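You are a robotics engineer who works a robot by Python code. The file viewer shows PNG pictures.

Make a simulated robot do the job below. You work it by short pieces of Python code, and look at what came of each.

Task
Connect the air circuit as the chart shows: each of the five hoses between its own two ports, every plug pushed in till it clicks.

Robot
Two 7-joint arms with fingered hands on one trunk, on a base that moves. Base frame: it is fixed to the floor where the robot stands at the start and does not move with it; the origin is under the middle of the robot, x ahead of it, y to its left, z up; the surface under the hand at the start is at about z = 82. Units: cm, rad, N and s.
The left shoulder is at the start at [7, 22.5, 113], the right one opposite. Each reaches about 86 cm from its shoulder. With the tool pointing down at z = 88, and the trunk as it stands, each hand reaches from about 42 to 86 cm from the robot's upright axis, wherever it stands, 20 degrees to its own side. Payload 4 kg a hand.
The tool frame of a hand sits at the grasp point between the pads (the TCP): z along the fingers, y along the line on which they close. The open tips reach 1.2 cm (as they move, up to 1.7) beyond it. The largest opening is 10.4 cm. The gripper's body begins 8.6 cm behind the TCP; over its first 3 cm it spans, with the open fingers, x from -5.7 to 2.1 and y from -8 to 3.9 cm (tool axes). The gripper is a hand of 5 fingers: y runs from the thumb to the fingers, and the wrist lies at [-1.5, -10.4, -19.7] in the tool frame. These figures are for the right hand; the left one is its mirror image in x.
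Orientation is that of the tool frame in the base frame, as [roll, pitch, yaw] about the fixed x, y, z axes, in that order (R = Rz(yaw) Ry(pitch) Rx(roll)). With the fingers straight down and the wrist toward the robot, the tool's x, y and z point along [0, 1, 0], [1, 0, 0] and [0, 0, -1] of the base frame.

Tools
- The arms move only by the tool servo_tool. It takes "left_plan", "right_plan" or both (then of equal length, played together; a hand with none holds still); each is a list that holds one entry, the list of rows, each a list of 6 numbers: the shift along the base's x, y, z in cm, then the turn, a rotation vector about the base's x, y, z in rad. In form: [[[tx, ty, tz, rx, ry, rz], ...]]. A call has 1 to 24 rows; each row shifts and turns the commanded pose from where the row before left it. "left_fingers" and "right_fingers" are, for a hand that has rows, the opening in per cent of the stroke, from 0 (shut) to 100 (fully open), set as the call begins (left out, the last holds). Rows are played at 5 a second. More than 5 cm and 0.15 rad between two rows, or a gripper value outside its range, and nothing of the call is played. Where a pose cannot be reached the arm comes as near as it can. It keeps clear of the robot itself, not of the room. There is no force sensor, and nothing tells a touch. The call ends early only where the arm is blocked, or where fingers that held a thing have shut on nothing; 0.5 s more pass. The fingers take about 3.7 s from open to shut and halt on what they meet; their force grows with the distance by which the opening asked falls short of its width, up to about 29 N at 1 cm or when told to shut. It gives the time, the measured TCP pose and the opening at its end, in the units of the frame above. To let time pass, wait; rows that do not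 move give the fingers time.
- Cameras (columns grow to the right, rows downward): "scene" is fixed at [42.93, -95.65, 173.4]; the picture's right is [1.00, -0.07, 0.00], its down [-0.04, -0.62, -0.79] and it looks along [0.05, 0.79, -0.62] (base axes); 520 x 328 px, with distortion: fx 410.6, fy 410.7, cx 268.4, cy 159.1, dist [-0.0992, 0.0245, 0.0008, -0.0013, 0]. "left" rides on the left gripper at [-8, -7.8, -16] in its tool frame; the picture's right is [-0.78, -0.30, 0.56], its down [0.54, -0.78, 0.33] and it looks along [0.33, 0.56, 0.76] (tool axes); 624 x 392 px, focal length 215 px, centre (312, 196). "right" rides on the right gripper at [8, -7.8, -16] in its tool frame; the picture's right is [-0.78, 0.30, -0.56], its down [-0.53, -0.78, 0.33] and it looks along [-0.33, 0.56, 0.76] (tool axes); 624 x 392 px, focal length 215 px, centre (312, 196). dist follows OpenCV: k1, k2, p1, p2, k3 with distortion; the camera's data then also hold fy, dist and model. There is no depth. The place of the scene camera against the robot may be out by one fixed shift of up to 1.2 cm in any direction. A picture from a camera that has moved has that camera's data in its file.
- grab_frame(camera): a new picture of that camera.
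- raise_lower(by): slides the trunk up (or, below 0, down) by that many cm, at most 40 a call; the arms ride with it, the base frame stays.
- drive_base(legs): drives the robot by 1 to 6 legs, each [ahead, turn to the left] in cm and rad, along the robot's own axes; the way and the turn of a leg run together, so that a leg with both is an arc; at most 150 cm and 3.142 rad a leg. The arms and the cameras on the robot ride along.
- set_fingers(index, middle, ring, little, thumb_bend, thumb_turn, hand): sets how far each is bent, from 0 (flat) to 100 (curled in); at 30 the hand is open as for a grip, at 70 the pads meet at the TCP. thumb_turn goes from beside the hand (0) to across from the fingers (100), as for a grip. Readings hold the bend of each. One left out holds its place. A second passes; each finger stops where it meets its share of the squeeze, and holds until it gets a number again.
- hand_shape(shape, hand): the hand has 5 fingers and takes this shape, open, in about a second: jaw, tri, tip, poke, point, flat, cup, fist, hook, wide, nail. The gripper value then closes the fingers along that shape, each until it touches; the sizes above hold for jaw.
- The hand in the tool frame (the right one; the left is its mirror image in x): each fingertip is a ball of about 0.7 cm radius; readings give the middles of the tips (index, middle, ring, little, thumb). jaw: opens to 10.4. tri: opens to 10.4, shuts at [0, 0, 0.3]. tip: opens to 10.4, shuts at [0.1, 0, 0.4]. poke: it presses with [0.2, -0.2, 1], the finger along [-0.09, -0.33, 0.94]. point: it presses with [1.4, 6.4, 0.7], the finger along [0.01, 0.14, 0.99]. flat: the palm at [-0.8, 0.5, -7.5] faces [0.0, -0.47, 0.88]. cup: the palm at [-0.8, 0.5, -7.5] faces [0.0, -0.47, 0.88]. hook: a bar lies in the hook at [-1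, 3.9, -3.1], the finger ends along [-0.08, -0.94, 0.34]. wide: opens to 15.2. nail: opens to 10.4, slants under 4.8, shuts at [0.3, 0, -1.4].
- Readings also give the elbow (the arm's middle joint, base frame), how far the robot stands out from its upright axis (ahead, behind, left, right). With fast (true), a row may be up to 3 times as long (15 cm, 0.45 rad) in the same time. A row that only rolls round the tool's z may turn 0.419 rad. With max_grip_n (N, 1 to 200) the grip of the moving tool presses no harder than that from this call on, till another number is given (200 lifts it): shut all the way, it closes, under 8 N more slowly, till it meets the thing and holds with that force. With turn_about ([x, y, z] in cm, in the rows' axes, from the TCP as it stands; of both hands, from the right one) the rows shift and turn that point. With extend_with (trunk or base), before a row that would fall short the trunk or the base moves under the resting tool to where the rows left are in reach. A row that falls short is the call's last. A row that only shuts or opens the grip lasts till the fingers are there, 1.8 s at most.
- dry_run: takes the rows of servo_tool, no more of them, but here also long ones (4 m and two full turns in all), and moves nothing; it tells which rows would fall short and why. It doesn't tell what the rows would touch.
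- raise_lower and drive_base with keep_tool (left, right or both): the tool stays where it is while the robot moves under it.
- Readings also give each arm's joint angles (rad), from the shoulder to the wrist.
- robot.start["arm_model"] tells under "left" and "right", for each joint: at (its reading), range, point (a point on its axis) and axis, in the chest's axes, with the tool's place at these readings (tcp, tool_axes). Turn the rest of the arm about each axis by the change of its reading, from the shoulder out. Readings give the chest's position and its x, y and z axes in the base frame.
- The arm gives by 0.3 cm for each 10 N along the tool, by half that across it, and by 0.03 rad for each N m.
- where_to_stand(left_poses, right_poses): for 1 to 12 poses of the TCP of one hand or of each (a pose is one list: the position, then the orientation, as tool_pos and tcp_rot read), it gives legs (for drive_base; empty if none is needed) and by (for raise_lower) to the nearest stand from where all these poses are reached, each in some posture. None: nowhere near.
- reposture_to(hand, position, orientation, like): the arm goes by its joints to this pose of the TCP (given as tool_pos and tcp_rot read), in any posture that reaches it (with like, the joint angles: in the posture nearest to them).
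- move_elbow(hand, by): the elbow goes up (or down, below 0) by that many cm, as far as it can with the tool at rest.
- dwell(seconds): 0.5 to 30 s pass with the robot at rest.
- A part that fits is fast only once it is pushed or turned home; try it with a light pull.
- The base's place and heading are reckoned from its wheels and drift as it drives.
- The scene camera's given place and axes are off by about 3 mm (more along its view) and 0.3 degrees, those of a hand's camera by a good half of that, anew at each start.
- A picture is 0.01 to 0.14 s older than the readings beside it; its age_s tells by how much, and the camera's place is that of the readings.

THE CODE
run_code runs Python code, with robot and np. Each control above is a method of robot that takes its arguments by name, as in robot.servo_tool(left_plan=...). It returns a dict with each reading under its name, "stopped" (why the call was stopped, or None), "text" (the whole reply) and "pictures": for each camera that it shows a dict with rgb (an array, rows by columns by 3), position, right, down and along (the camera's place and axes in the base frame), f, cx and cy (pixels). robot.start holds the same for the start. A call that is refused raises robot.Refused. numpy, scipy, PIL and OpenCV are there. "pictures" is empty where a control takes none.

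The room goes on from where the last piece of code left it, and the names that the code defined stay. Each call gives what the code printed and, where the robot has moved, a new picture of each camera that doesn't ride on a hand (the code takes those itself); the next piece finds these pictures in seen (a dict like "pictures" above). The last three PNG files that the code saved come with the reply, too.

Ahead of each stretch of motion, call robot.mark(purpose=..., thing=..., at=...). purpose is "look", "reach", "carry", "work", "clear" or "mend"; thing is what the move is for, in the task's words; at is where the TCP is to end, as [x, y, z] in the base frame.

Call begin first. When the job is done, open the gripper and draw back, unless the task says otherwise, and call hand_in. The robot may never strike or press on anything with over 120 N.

Request:
begin()

```text
The code runs in /workdir/runs/start0.
time_s: 0.0
left_tool_pos: [40.27, 45.87, 109.32]
left_tcp_rot: [-3.141, 0.001, 1.57]
left_gripper_width: 10.35
left_shape: jaw
left_bend: [30.0, 30.0, 30.0, 30.0, 30.0, 97.0]
left_fingertips: [[-0.59, 5.77, 0.37], [1.15, 5.86, 0.44], [2.86, 5.98, -0.04], [4.28, 5.67, -1.85], [-0.07, -5.93, 0.2]]
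left_joint angles: [-0.159, 1.405, 0.862, 2.023, 1.489, -1.667, 0.323]
left_elbow: [7.75, 55.18, 108.59]
right_tool_pos: [43.67, 6.11, 110.0]
right_tcp_rot: [3.141, 0.001, 1.569]
right_gripper_width: 10.34
right_shape: jaw
right_bend: [30.0, 30.0, 30.0, 30.0, 30.0, 97.0]
right_fingertips: [[0.6, 5.76, 0.33], [-1.07, 5.9, 0.47], [-2.86, 5.85, -0.02], [-4.38, 5.68, -1.88], [-0.07, -5.92, 0.22]]
right_joint angles: [1.946, 0.162, -1.382, 1.869, -1.789, 1.782, -1.484]
right_elbow: [37.61, -26.1, 125.6]
trunk travel left (down, up): [-62.5, 31.5]
robot x, y, heading: [-0.16, -0.19, 0.001]
stands out: [51.3, 27.0, 61.8, 32.0]
chest position: [0.08, 0.0, 112.96]
chest axes: [[1.0, 0.0, -0.0001], [0.0, 1.0, -0.0002], [0.0001, 0.0002, 1.0]]
at 0 s; pictures: scene
```

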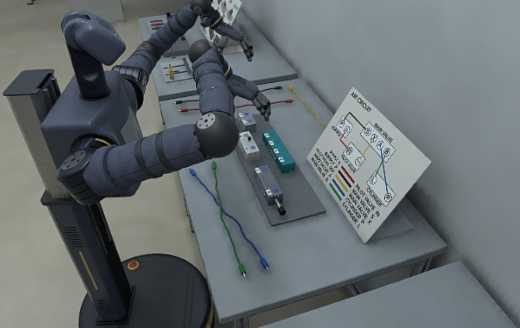

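```python
from PIL import Image
import cv2, json
print(robot.start.keys())
print(robot.start['text'])
print(robot.start['arm_model'])
def save(p,name,s=1,box=None):
    im=Image.fromarray(p['rgb'])
    if box: im=im.crop(box)
    im=im.resize((int(im.width*s),int(im.height*s)),Image.LANCZOS); im.save(name)
P={}
for c in ['scene','left','right']:
    r=robot.grab_frame(camera=c)
    P[c]=r['pictures'][c]
    print({k:v for k,v in P[c].items() if k!='rgb'})
    save(P[c],c+'.png',3 if c=='scene' else 2.5)
```

```text
dict_keys(['stopped', 'text', 'time_s', 'left_tool_pos', 'left_tcp_rot', 'left_gripper_width', 'left_shape', 'left_bend', 'left_fingertips', 'left_joint angles', 'left_elbow', 'right_tool_pos', 'right_tcp_rot', 'right_gripper_width', 'right_shape', 'right_bend', 'right_fingertips', 'right_joint angles', 'right_elbow', 'trunk travel left (down, up)', 'robot x, y, heading', 'stands out', 'chest position', 'chest axes', 'pictures', 'arm_model'])
time_s: 0.0
left_tool_pos: [40.27, 45.87, 109.32]
left_tcp_rot: [-3.141, 0.001, 1.57]
left_gripper_width: 10.35
left_shape: jaw
left_bend: [30.0, 30.0, 30.0, 30.0, 30.0, 97.0]
left_fingertips: [[-0.59, 5.77, 0.37], [1.15, 5.86, 0.44], [2.86, 5.98, -0.04], [4.28, 5.67, -1.85], [-0.07, -5.93, 0.2]]
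left_joint angles: [-0.159, 1.405, 0.862, 2.023, 1.489, -1.667, 0.323]
left_elbow: [7.75, 55.18, 108.59]
right_tool_pos: [43.67, 6.11, 110.0]
right_tcp_rot: [3.141, 0.001, 1.569]
right_gripper_width: 10.34
right_shape: jaw
right_bend: [30.0, 30.0, 30.0, 30.0, 30.0, 97.0]
right_fingertips: [[0.6, 5.76, 0.33], [-1.07, 5.9, 0.47], [-2.86, 5.85, -0.02], [-4.38, 5.68, -1.88], [-0.07, -5.92, 0.22]]
right_joint angles: [1.946, 0.162, -1.382, 1.869, -1.789, 1.782, -1.484]
right_elbow: [37.61, -26.1, 125.6]
trunk travel left (down, up): [-62.5, 31.5]
robot x, y, heading: [-0.16, -0.19, 0.001]
stands out: [51.3, 27.0, 61.8, 32.0]
chest position: [0.08, 0.0, 112.96]
chest axes: [[1.0, 0.0, -0.0001], [0.0, 1.0, -0.0002], [0.0001, 0.0002, 1.0]]
{'left': {'at': [-0.15917, 1.40429, 0.86219, 2.02196, 1.48894, -1.66609, 0.32341], 'range': [[-1.15192, 2.96706], [-0.40143, 2.56563], [-2.56563, 2.56563], [0.03491, 2.51327], [-2.86234, 2.86234], [-2.00713, 2.00713], [-3.00197, 3.00197]], 'point': [[6.98, 15.48, 0.01], [6.98, 22.48, 0.01], [6.72, 32.24, -1.61], [7.64, 55.27, -4.11], [15.16, 54.01, 2.54], [29.84, 47.33, 16.11], [33.15, 47.33, 11.72]], 'axis': [[0.0, -1.0, -0.0002], [0.9874, 0.0, -0.1584], [0.0263, -0.9862, 0.1635], [0.6481, -0.1077, -0.7539], [-0.6964, 0.3169, -0.6439], [-0.2542, -0.948, -0.1916], [-0.6018, 0.0, 0.7986]], 'slides': [False, False, False, False, False, False, False], 'tcp': [40.29, 45.83, -3.61], 'tool_axes': [[0.0004, 1.0, 0.0004], [1.0, -0.0004, 0.0], [0.0, 0.0003, -1.0]]}, 'right': {'at': [1.94657, 0.16249, -1.38265, 1.86925, -1.78844, 1.78146, -1.48301], 'range': [[-1.15192, 2.96706], [-0.40143, 2.56563], [-2.56563, 2.56563], [0.03491, 2.51327], [-2.86234, 2.86234], [-2.00713, 2.00713], [-3.00197, 3.00197]], 'point': [[6.98, -15.52, 0.0], [6.98, -22.52, 0.0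], [16.07, -24.13, 3.59], [37.43, -25.93, 12.42], [37.31, -16.01, 14.4], [33.22, 4.53, 16.84], [36.53, 4.53, 12.45]], 'axis': [[0.0, -1.0, -0.0002], [0.3671, 0.0002, -0.9302], [0.9179, -0.1619, 0.3622], [-0.3888, -0.1848, 0.9026], [-0.1941, 0.9741, 0.1158], [-0.7955, -0.0873, -0.5997], [0.602, 0.0002, -0.7985]], 'slides': [False, False, False, False, False, False, False], 'tcp': [43.66, 6.03, -2.88], 'tool_axes': [[0.0002, 1.0, 0.0004], [1.0, -0.0002, 0.0002], [0.0002, 0.0004, -1.0]]}}
{'position': array([ 42.93, -95.65, 173.4 ]), 'right': array([ 0.9976, -0.0694,  0.    ]), 'down': array([-0.0428, -0.6152, -0.7872]), 'along': array([ 0.0546,  0.7853, -0.6167]), 'f': 410.6, 'cx': 268.4, 'cy': 159.1, 'fy': 410.7, 'dist': array([-0.0992,  0.0245,  0.0008, -0.0013,  0.    ]), 'model': 'radial', 'age_s': 0.128}
{'position': array([ 32.44,  38.03, 125.38]), 'right': array([-0.2975, -0.7757, -0.5564]), 'down': array([-0.7774,  0.5352, -0.3305]), 'along': array([ 0.5542,  0.3342, -0.7623]), 'f': 214.9, 'cx': 312.0, 'cy': 196.0, 'age_s': 0.026}
{'position': array([ 35.91,  14.17, 126.1 ]), 'right': array([ 0.2948, -0.7761,  0.5575]), 'down': array([-0.7776, -0.5339, -0.3322]), 'along': array([ 0.5554, -0.3355, -0.7609]), 'f': 214.9, 'cx': 312.0, 'cy': 196.0, 'age_s': 0.035}
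at 0 s; pictures: scene.png, left.png, right.png
```

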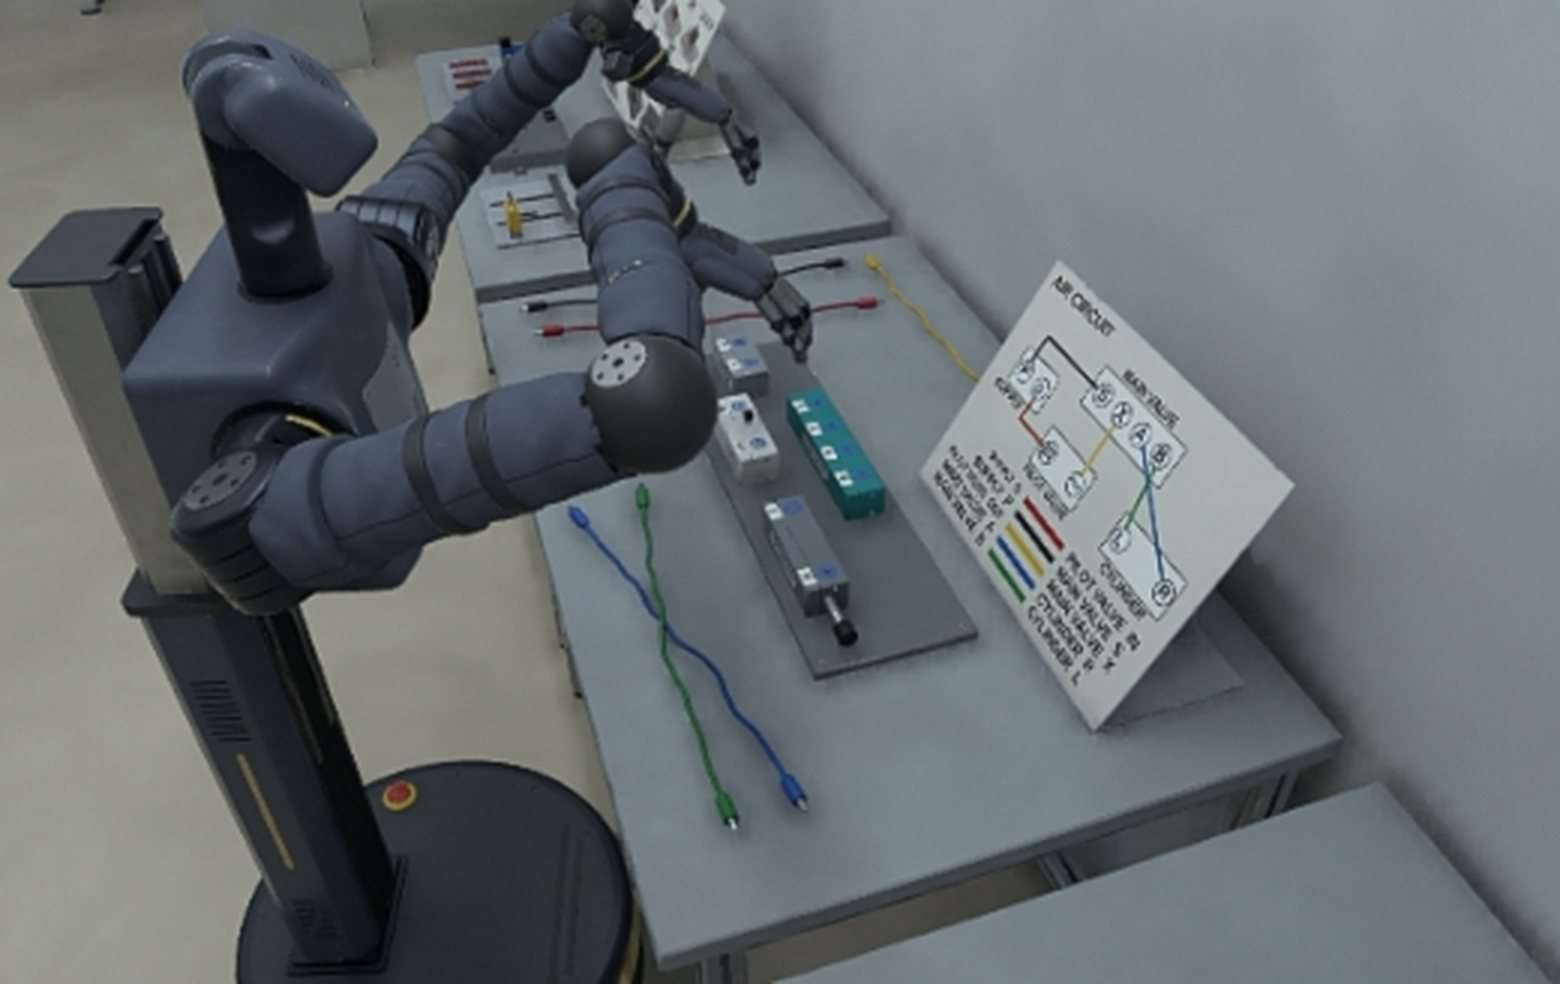

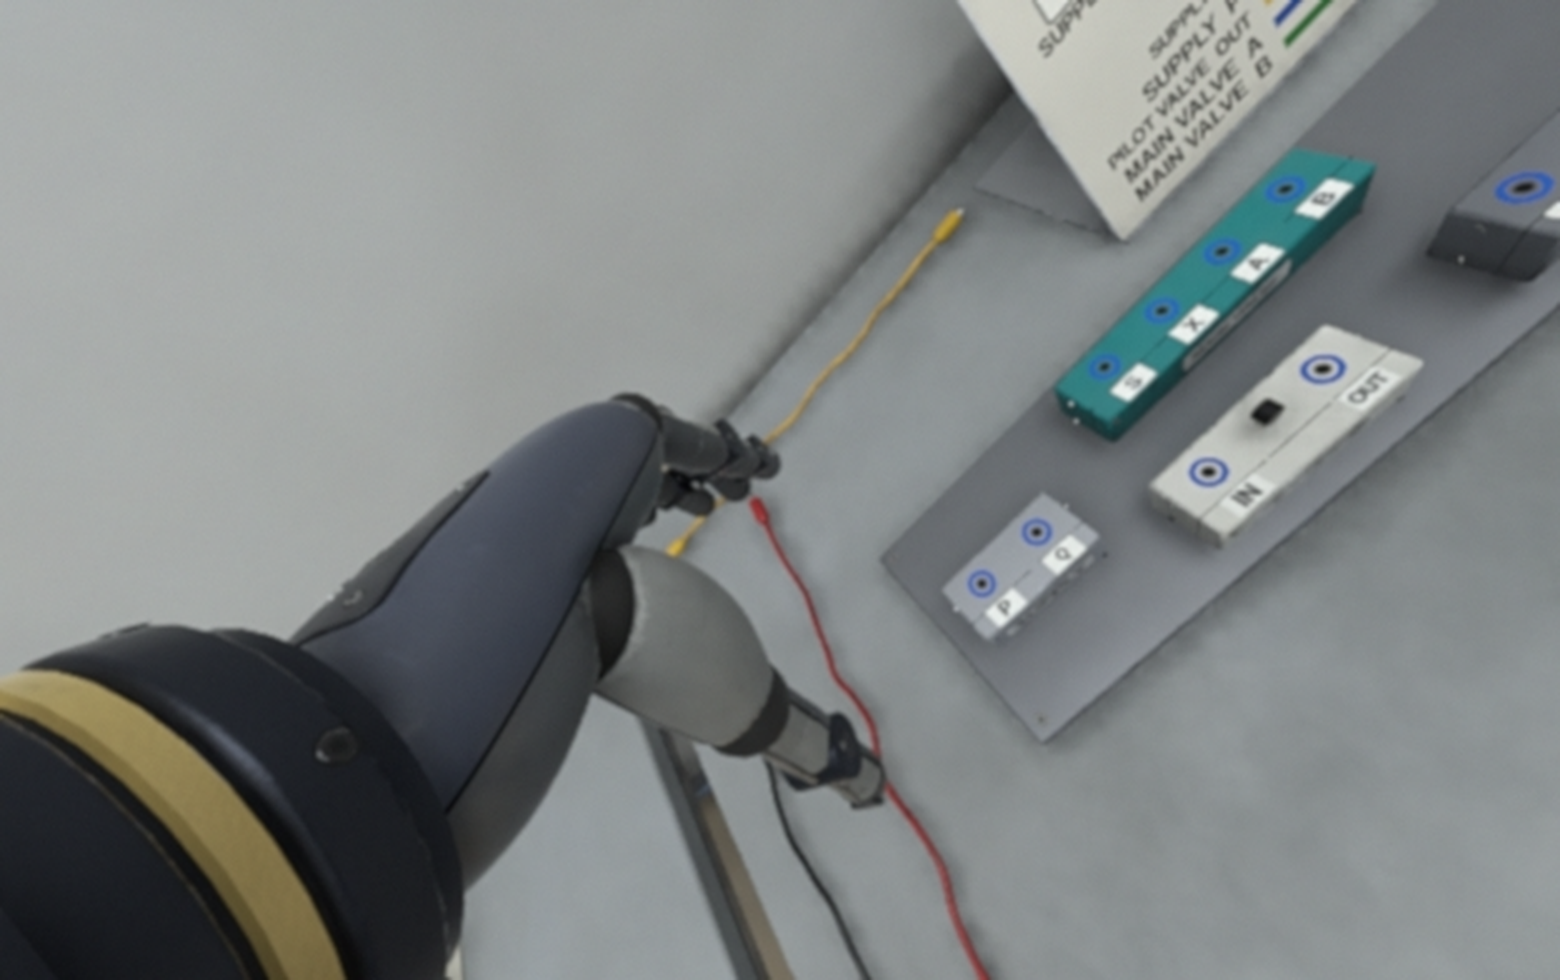

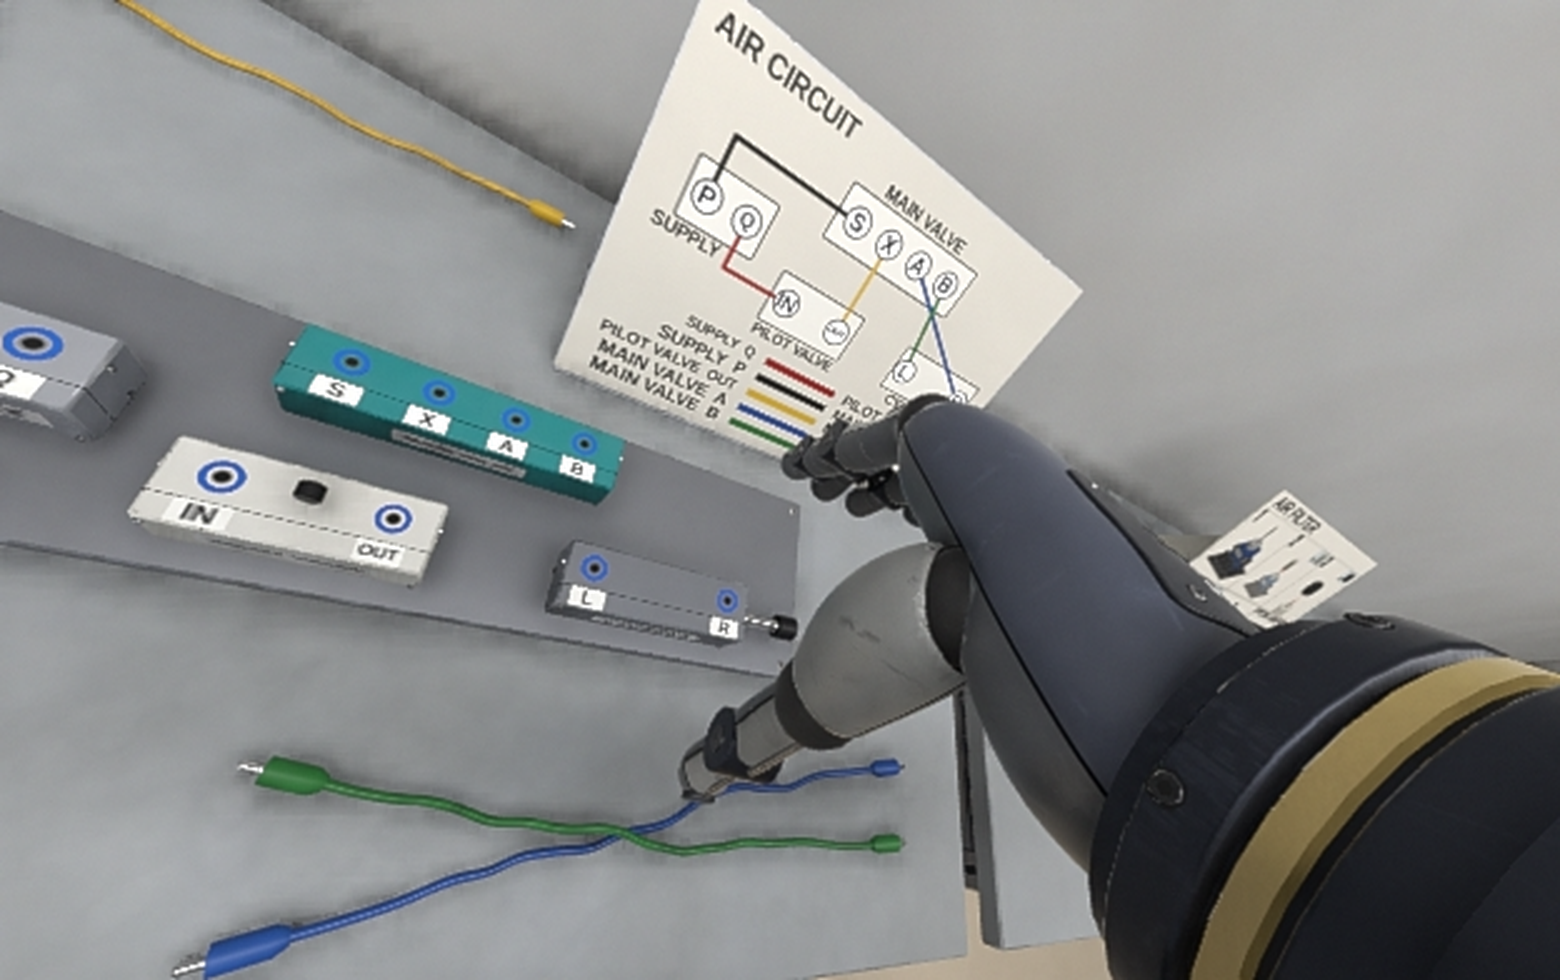

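```python
from scipy.spatial.transform import Rotation as Rot
from scipy.optimize import least_squares
np.set_printoptions(precision=2,suppress=True,linewidth=160)
def camR(p):
    M=np.array([p['right'],p['down'],p['along']],float)
    u,s,vt=np.linalg.svd(M); return u@vt
def Kof(p): return np.array([[p['f'],0,p['cx']],[0,p.get('fy',p['f']),p['cy']],[0,0,1.]])
def proj(p,X):
    X=np.atleast_2d(np.array(X,float)); Y=(X-p['position'])@camR(p).T
    x=Y[:,0]/Y[:,2]; y=Y[:,1]/Y[:,2]
    if 'dist' in p and p['dist'] is not None:
        k1,k2,p1,p2,k3=p['dist']; r2=x*x+y*y; k=1+k1*r2+k2*r2**2+k3*r2**3
        x,y=x*k+2*p1*x*y+p2*(r2+2*x*x), y*k+p1*(r2+2*y*y)+2*p2*x*y
    return np.c_[p['f']*x+p['cx'],p.get('fy',p['f'])*y+p['cy']]
def ray(p,uv):
    d=p.get('dist',None)
    xy=cv2.undistortPoints(np.array([[uv]],float),Kof(p),None if d is None else np.array(d,float))[0,0]
    v=camR(p).T@np.array([xy[0],xy[1],1]); return np.array(p['position'],float),v/np.linalg.norm(v)
def onz(p,uv,z):
    o,v=ray(p,uv); return o+v*(z-o[2])/v[2]
def tri(obs):
    A=np.zeros((3,3));b=np.zeros(3);rs=[ray(p,uv) for p,uv in obs]
    for o,v in rs:
        M=np.eye(3)-np.outer(v,v);A+=M;b+=M@o
    X=np.linalg.solve(A,b)
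    return X,np.array([np.linalg.norm(np.cross(X-o,v)) for o,v in rs])
def un(uv,s): return (np.array(uv,float)+0.5)/s-0.5
P0=dict(P)
obs={'Q':dict(left=(1036,532),right=(32,343),scene=(747,360)),
'P':dict(left=(982,583),scene=(739,342)),
'S':dict(left=(1104,367),right=(352,362),scene=(819,403)),
'X':dict(left=(1161,311),right=(439,393),scene=(831,426)),
'A':dict(left=(1221,251),right=(516,419),scene=(845,451)),
'B':dict(left=(1285,189),right=(585,443),scene=(860,476)),
'IN':dict(left=(1208,471),right=(221,476)),
'OUT':dict(left=(1323,369),right=(393,518),scene=(758,444)),
'L':dict(left=(1524,187),right=(594,568),scene=(792,509)),
'R':dict(right=(727,600),scene=(827,572)),
'ytip':dict(left=(962,211),right=(574,226)),
'g1':dict(right=(292,775),scene=(642,497)),
'g2':dict(right=(886,843),scene=(725,807)),
'b1':dict(right=(245,950),scene=(579,518)),
'b2':dict(right=(885,767),scene=(792,789)),
'y2':dict(left=(676,548),scene=(873,264)),
'r2':dict(left=(760,512),scene=(866,303)),
}
for k,o in obs.items():
    X,e=tri([(P0[c],un(uv,3 if c=='scene' else 2.5)) for c,uv in o.items()])
    s=''
    if 'left' in o and 'right' in o:
        s=tri([(P0[c],un(o[c],2.5)) for c in ['left','right']])
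    print(k,X,e,s)
save(P0['right'],'a.png',8,(60,285,180,392))
save(P0['right'],'b.png',6,(40,110,300,260))
save(P0['scene'],'c.png',8,(155,65,345,165))
```

```text
Q [45.   38.04 87.97] [0.23 0.48 0.39] (array([45.48, 38.29, 86.95]), array([0.13, 0.13]))
P [43.74 42.98 87.78] [0.02 0.02] 
S [53.16 28.43 87.49] [0.16 0.18 0.09] (array([53.37, 28.42, 87.04]), array([0.1, 0.1]))
X [54.35 23.63 87.5 ] [0.13 0.22 0.15] (array([54.66, 23.59, 87.07]), array([0.09, 0.09]))
A [55.68 18.8  87.45] [0.09 0.24 0.28] (array([55.95, 18.79, 87.26]), array([0.09, 0.09]))
B [56.96 13.98 87.47] [0.09 0.29 0.31] (array([57.25, 13.93, 87.29]), array([0.12, 0.12]))
IN [43.64 28.37 87.23] [0.13 0.13] (array([43.64, 28.37, 87.23]), array([0.13, 0.13]))
OUT [45.56 20.67 87.5 ] [0.09 0.27 0.2 ] (array([45.73, 20.64, 87.28]), array([0.16, 0.16]))
L [48.85  8.64 87.42] [0.02 0.22 0.24] (array([48.95,  8.67, 87.47]), array([0.1, 0.1]))
R [51.79 -1.87 87.44] [0.2 0.2] 
ytip [80.73 26.47 81.81] [0.14 0.14] (array([80.73, 26.47, 81.81]), array([0.14, 0.14]))
g1 [31.91 16.77 83.38] [0.32 0.32] 
g2 [ 40.73 -27.4   82.97] [0.31 0.31] 
b1 [24.77 13.7  83.1 ] [0.3 0.3] 
b2 [ 46.79 -25.73  82.9 ] [0.28 0.28] 
y2 [64.73 71.1  83.44] [0.06 0.06] 
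r2 [62.39 59.59 83.3 ] [0.08 0.08]
at 0 s; pictures: a.png, b.png, c.png
```

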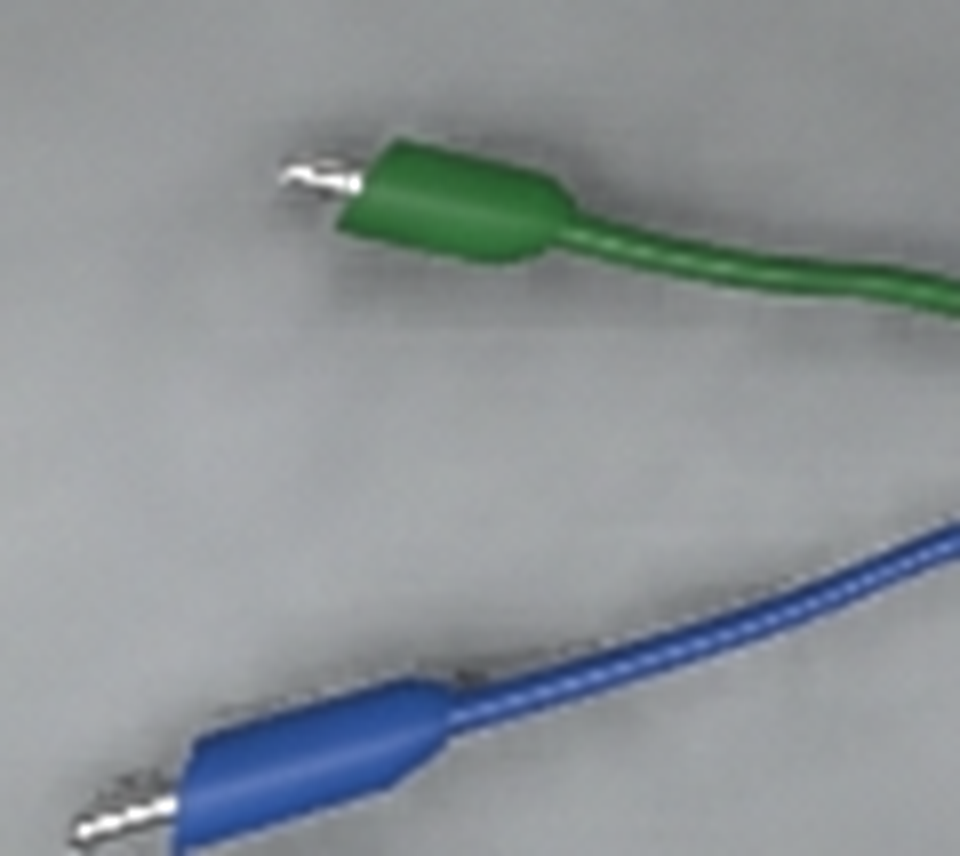

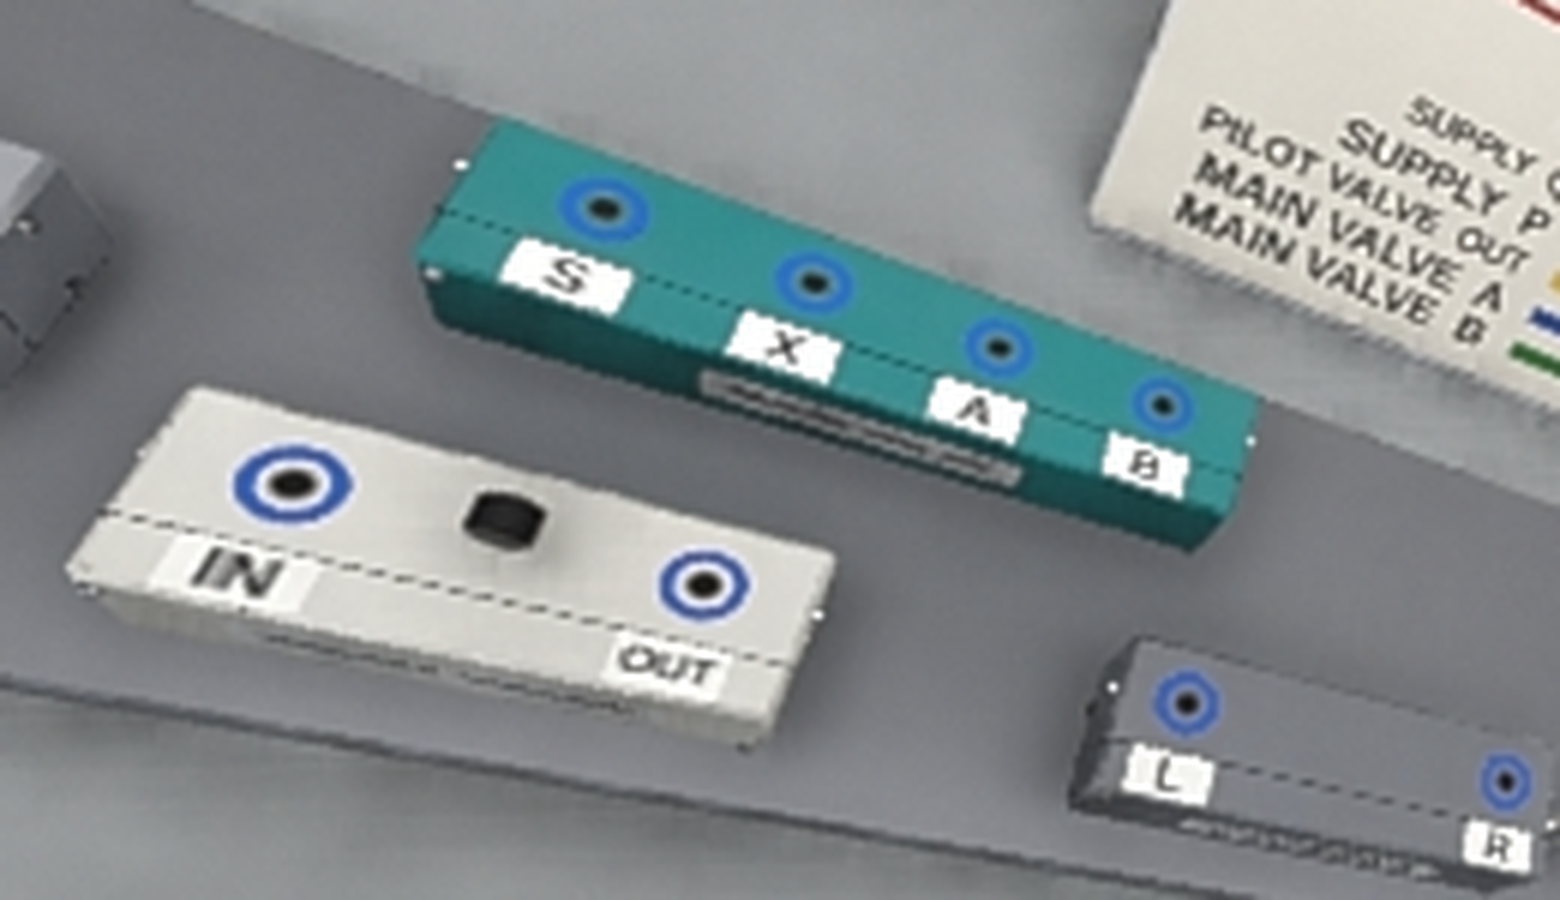

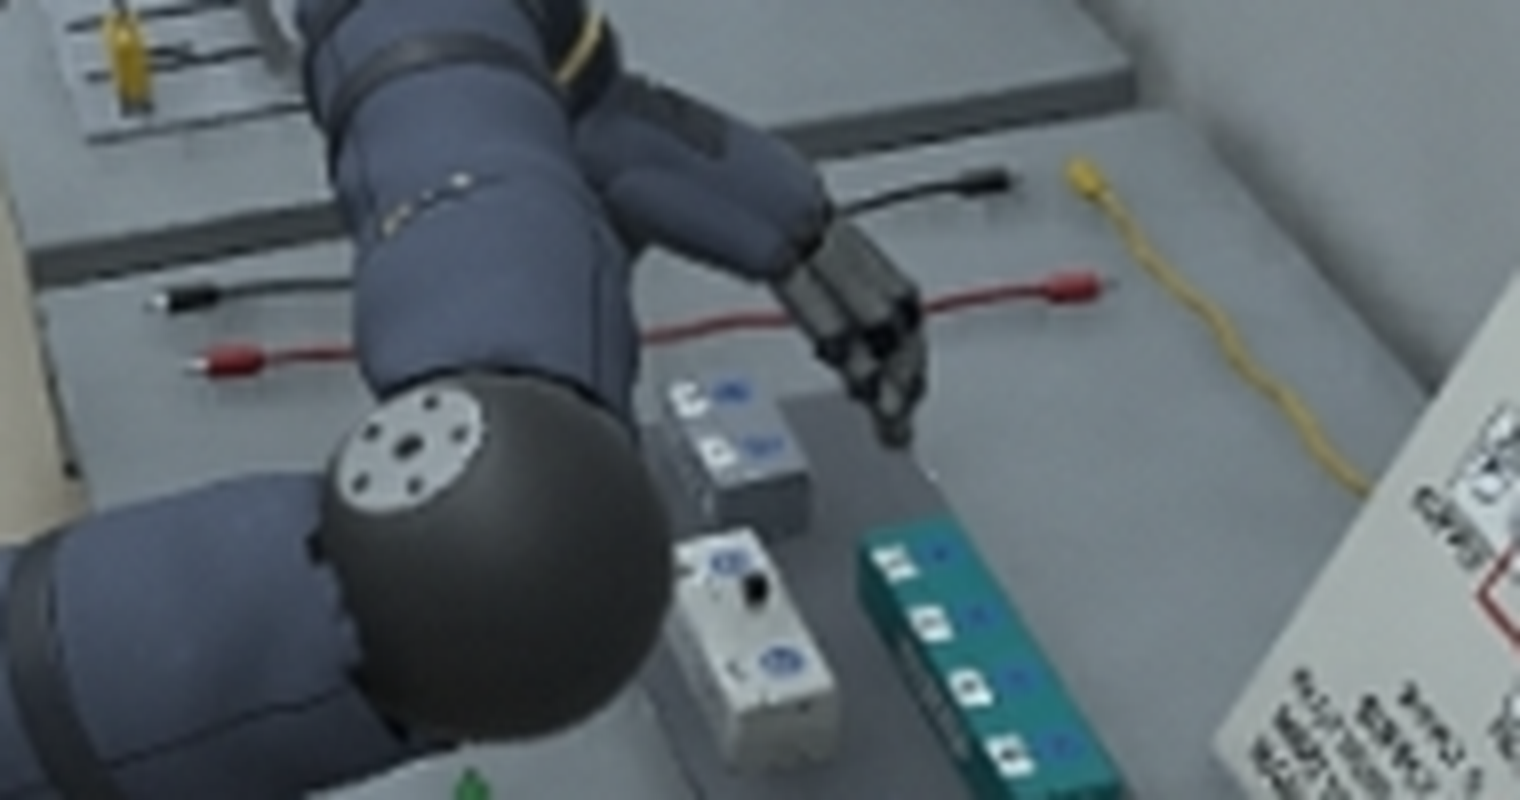

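```python
from PIL import ImageDraw
def ortho(p,z,xr,yr,s,name=None,grid=5):
    # picture: up = +x, left = +y
    W=int((yr[1]-yr[0])*s);H=int((xr[1]-xr[0])*s)
    yy=yr[1]-(np.arange(W))/s; xx=xr[1]-(np.arange(H))/s
    Y,X=np.meshgrid(yy,xx)
    pts=np.c_[X.ravel(),Y.ravel(),np.full(X.size,z)]
    uv=proj(p,pts); d=(pts-p['position'])@p['along']; uv[d<=0]=-10
    uv=uv.reshape(H,W,2).astype(np.float32)
    im=Image.fromarray(cv2.remap(p['rgb'],uv[...,0],uv[...,1],cv2.INTER_CUBIC))
    if grid:
        dr=ImageDraw.Draw(im,'RGBA')
        for x in np.arange(np.ceil(xr[0]/grid)*grid,xr[1],grid):
            v=(xr[1]-x)*s; dr.line([(0,v),(W,v)],fill=(255,255,0,70)); dr.text((2,v),'%g'%x,fill=(255,0,0,255))
        for y in np.arange(np.ceil(yr[0]/grid)*grid,yr[1],grid):
            u=(yr[1]-y)*s; dr.line([(u,0),(u,H)],fill=(255,255,0,70)); dr.text((u+2,2),'%g'%y,fill=(255,0,0,255))
    if name: im.save(name)
    return im
ortho(P0['scene'],83,(0,100),(-50,85),11,'a.png')
ortho(P0['left'],83,(0,100),(-50,85),11,'b.png')
ortho(P0['right'],83,(0,100),(-50,85),11,'c.png')
```

```text
at 0 s; pictures: a.png, b.png, c.png
```

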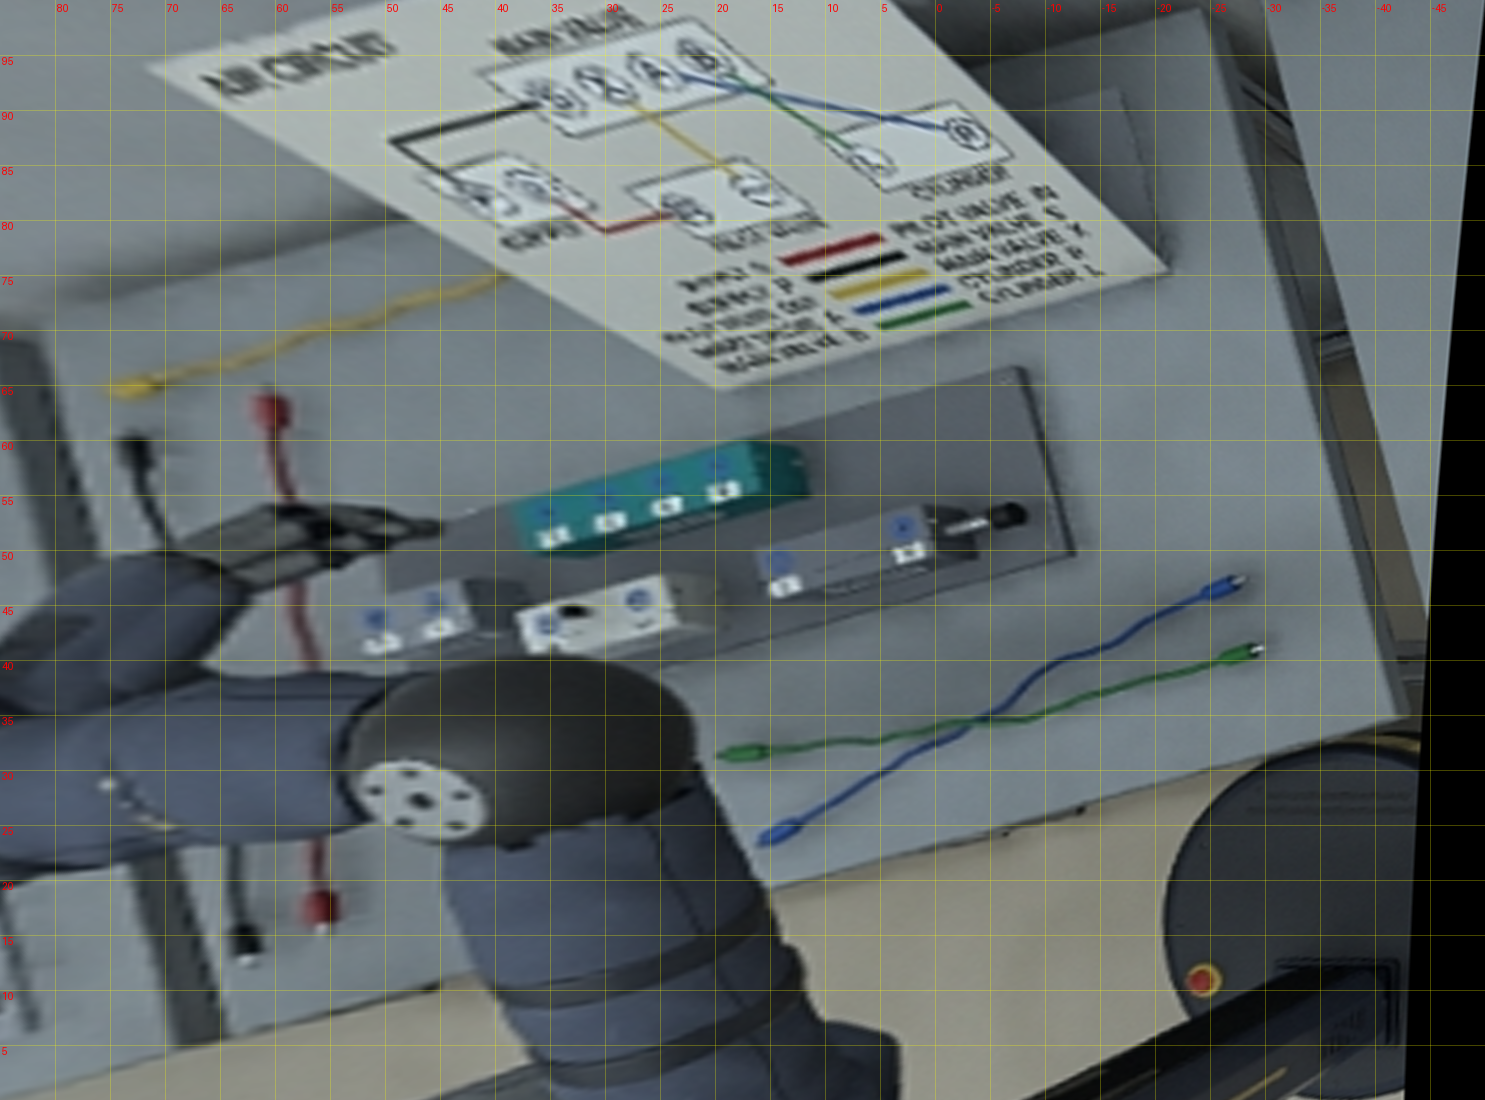

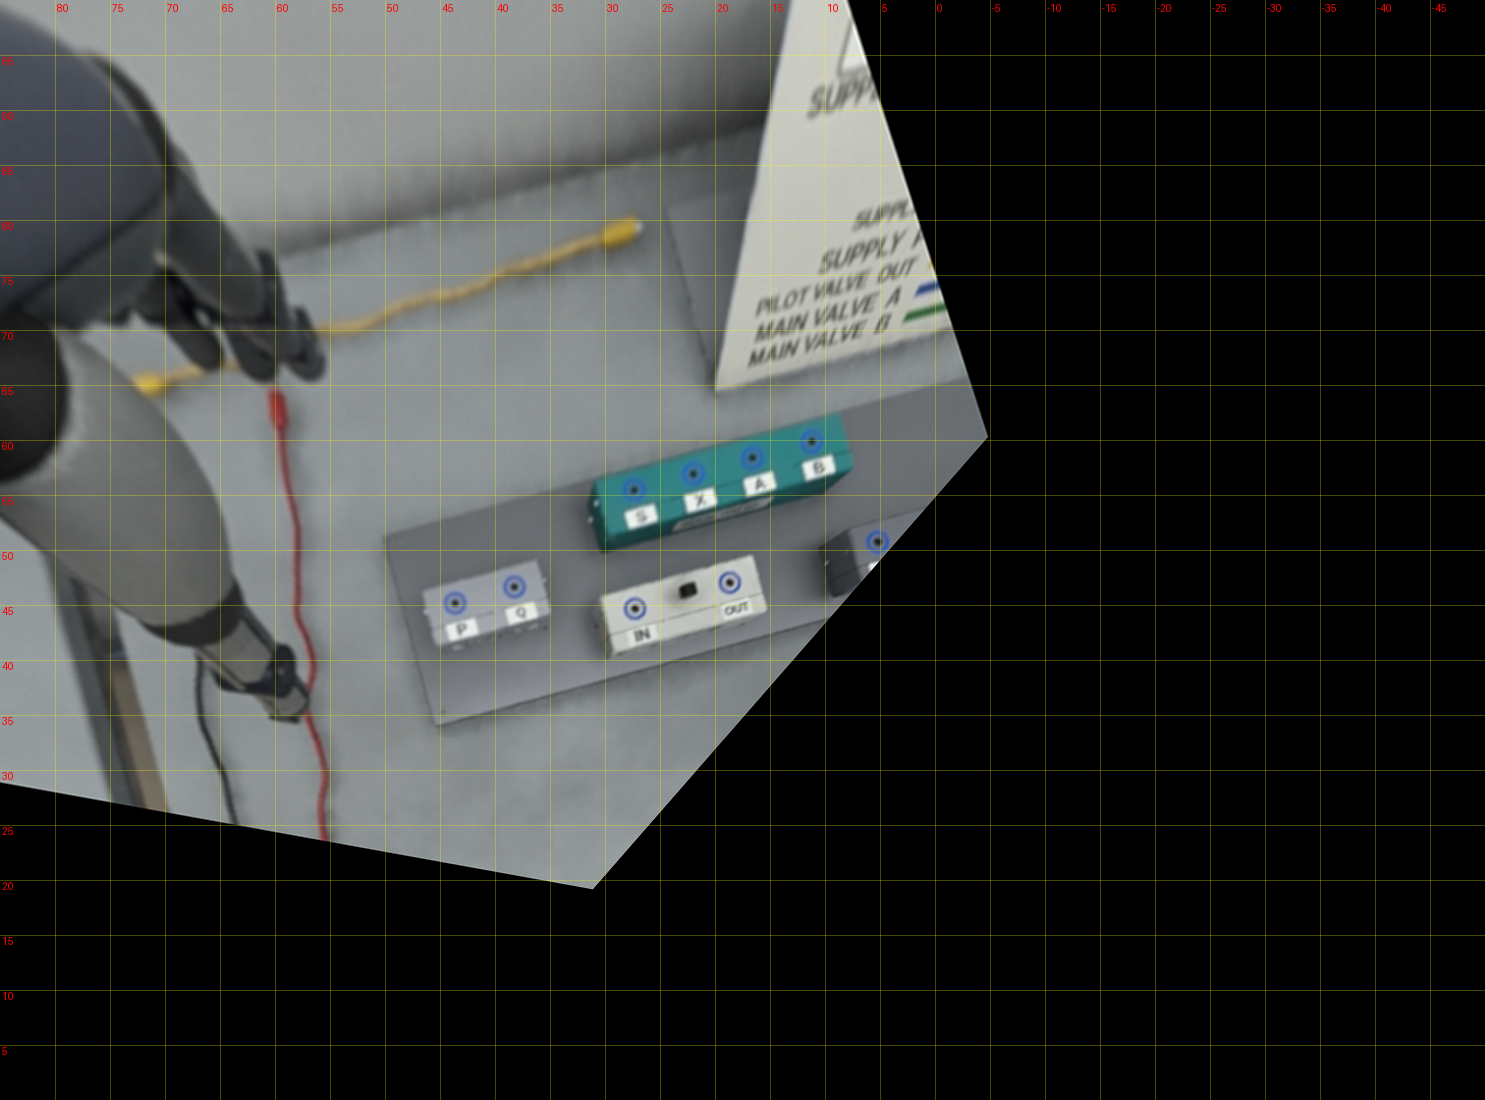

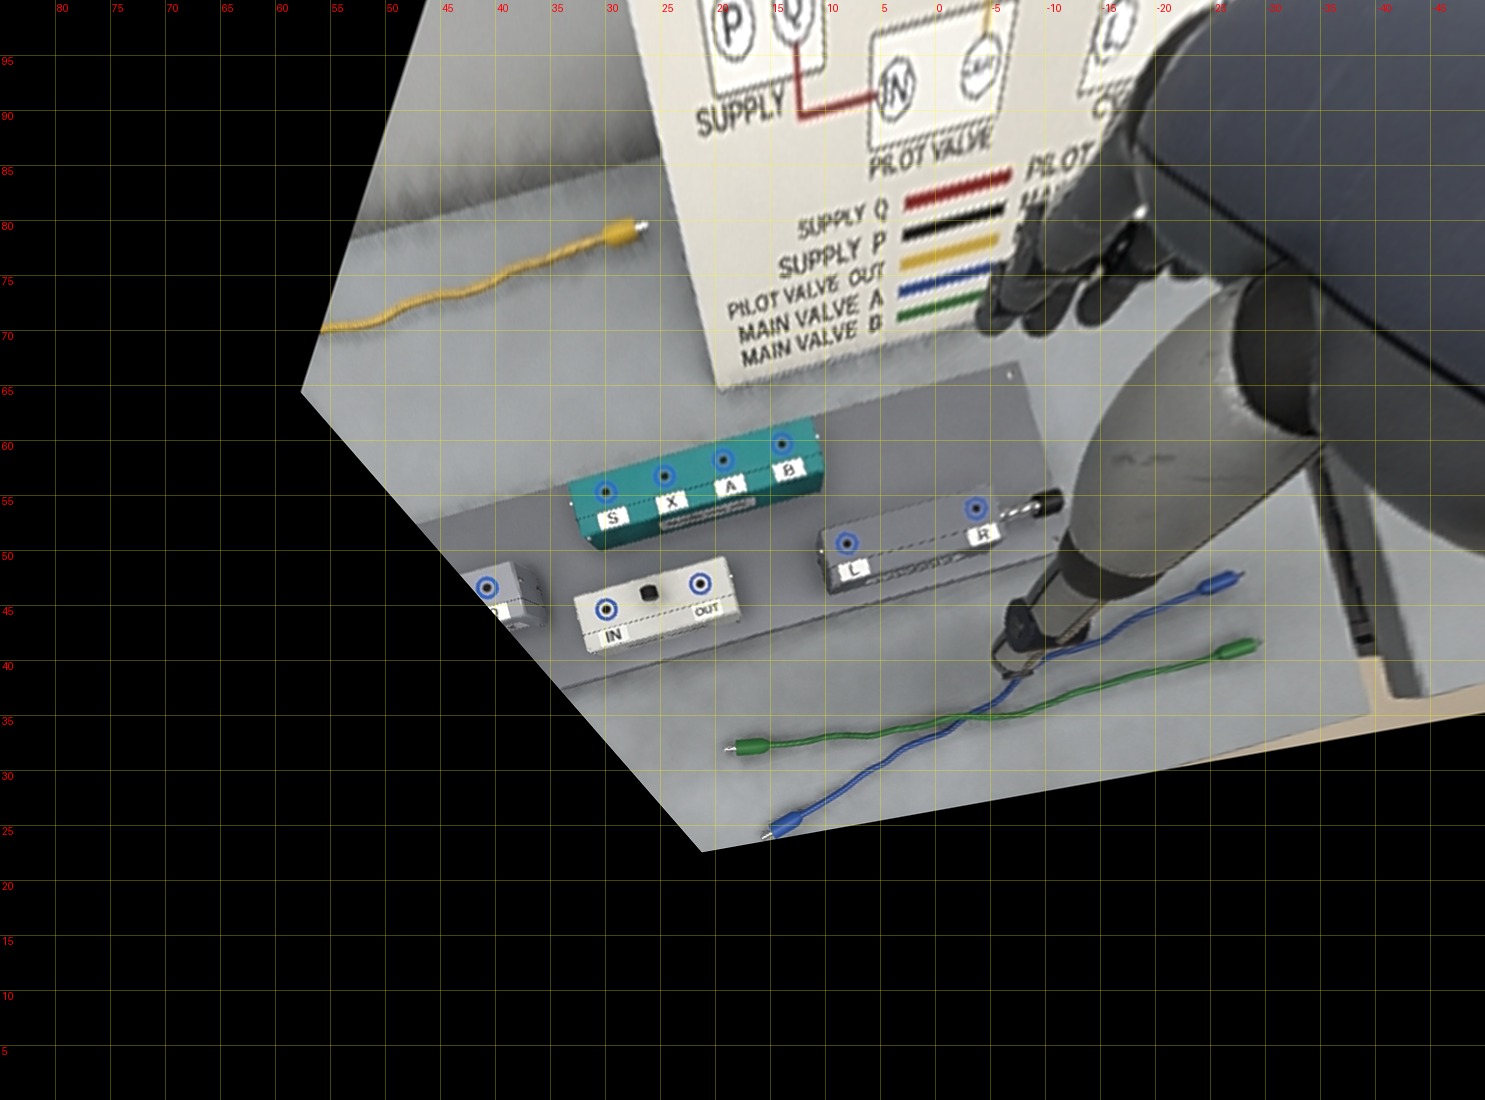

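```python
AM=robot.start['arm_model']
def rv(v): return Rot.from_rotvec(v).as_matrix()
def rodr(a,t):
    K=np.array([[0,-a[2],a[1]],[a[2],0,-a[0]],[-a[1],a[0],0]]); return np.eye(3)+np.sin(t)*K+(1-np.cos(t))*K@K
AMn={h:dict(at=np.array(m['at']),rng=np.array(m['range']),pt=np.array(m['point']),ax=np.array(m['axis'])/np.linalg.norm(m['axis'],axis=1)[:,None],tcp=np.array(m['tcp']),R=np.array(m['tool_axes']).T) for h,m in AM.items()}
def fk(h,q):
    m=AMn[h];R=np.eye(3);t=np.zeros(3);pts=[];axs=[]
    for i in range(7):
        pts.append(R@m['pt'][i]+t);axs.append(R@m['ax'][i])
        Ri=rodr(m['ax'][i],q[i]-m['at'][i]);ti=m['pt'][i]-Ri@m['pt'][i]
        t=R@ti+t;R=R@Ri
    return R@m['tcp']+t,R@m['R'],np.array(pts),np.array(axs)
for h in ['left','right']:
    p,R,pts,axs=fk(h,np.zeros(7));print(h,p,'\n',R,'\n',pts,'\n',axs)
im=Image.fromarray(P0['scene']['rgb']).crop((150,0,290,130)).resize((1120,1040),Image.LANCZOS)
dr=ImageDraw.Draw(im)
for c in ['left','right']:
    u=(proj(P0['scene'],P0[c]['position'])[0]+0.5-[150,0])*8; dr.ellipse([u[0]-6,u[1]-6,u[0]+6,u[1]+6],outline='red')
    R=Rot.from_euler('xyz',robot.start[c+'_tcp_rot']).as_matrix()
    for t in robot.start[c+'_fingertips']:
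        u=(proj(P0['scene'],np.array(robot.start[c+'_tool_pos'])+R@np.array(t))[0]+0.5-[150,0])*8; dr.ellipse([u[0]-4,u[1]-4,u[0]+4,u[1]+4],outline='yellow')
im.save('a.png')
for c,n in [('left','b.png'),('right','c.png')]:
    im=Image.fromarray(P0[c]['rgb']).crop((220,140,410,340)).resize((950,1000),Image.LANCZOS);dr=ImageDraw.Draw(im)
    R=Rot.from_euler('xyz',robot.start[c+'_tcp_rot']).as_matrix()
    for t in robot.start[c+'_fingertips']:
        X=np.array(robot.start[c+'_tool_pos'])+R@np.array(t)
        u=(proj(P0[c],X)[0]+0.5-[220,140])*5; r=5*215*0.7/((X-P0[c]['position'])@P0[c]['along']); dr.ellipse([u[0]-r,u[1]-r,u[0]+r,u[1]+r],outline='yellow')
    im.save(n)
    print(c,R.T@(P0[c]['position']-robot.start[c+'_tool_pos']),(camR(P0[c])@R).round(4).tolist())
```

```text
left [  3.47  20.99 -86.02] 
 [[-0.   0.8 -0.6]
 [ 1.   0.   0. ]
 [ 0.  -0.6 -0.8]] 
 [[  6.98  15.48   0.01]
 [  6.98  22.48   0.01]
 [  6.98  22.48  -9.89]
 [  8.99  22.48 -32.98]
 [  6.99  22.49 -42.9 ]
 [  6.99  22.49 -63.98]
 [  6.99  22.49 -69.48]] 
 [[ 0. -1. -0.]
 [ 1. -0.  0.]
 [-0. -0.  1.]
 [ 0. -1. -0.]
 [-0. -0.  1.]
 [ 0. -1. -0.]
 [-0. -0.  1.]]
right [  3.45 -21.02 -86.04] 
 [[ 0.   0.8 -0.6]
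 [ 1.  -0.   0. ]
 [ 0.  -0.6 -0.8]] 
 [[  6.98 -15.52   0.  ]
 [  6.98 -22.52  -0.  ]
 [  6.99 -22.53  -9.91]
 [  8.99 -22.52 -33.  ]
 [  6.98 -22.52 -42.92]
 [  6.99 -22.52 -64.  ]
 [  6.99 -22.52 -69.5 ]] 
 [[ 0. -1. -0.]
 [-1.  0. -0.]
 [ 0.  0. -1.]
 [-0. -1. -0.]
 [-0.  0. -1.]
 [-0. -1. -0.]
 [ 0.  0. -1.]]
left [ -7.86  -7.83 -16.05] [[-0.7755, -0.2966, 0.5574], [0.5349, -0.7776, 0.3304], [0.3354, 0.5544, 0.7617]]
right [  8.03  -7.76 -16.11] [[-0.7761, 0.2965, -0.5565], [-0.535, -0.7768, 0.3322], [-0.3338, 0.5556, 0.7615]]
at 0 s; pictures: a.png, b.png, c.png
```

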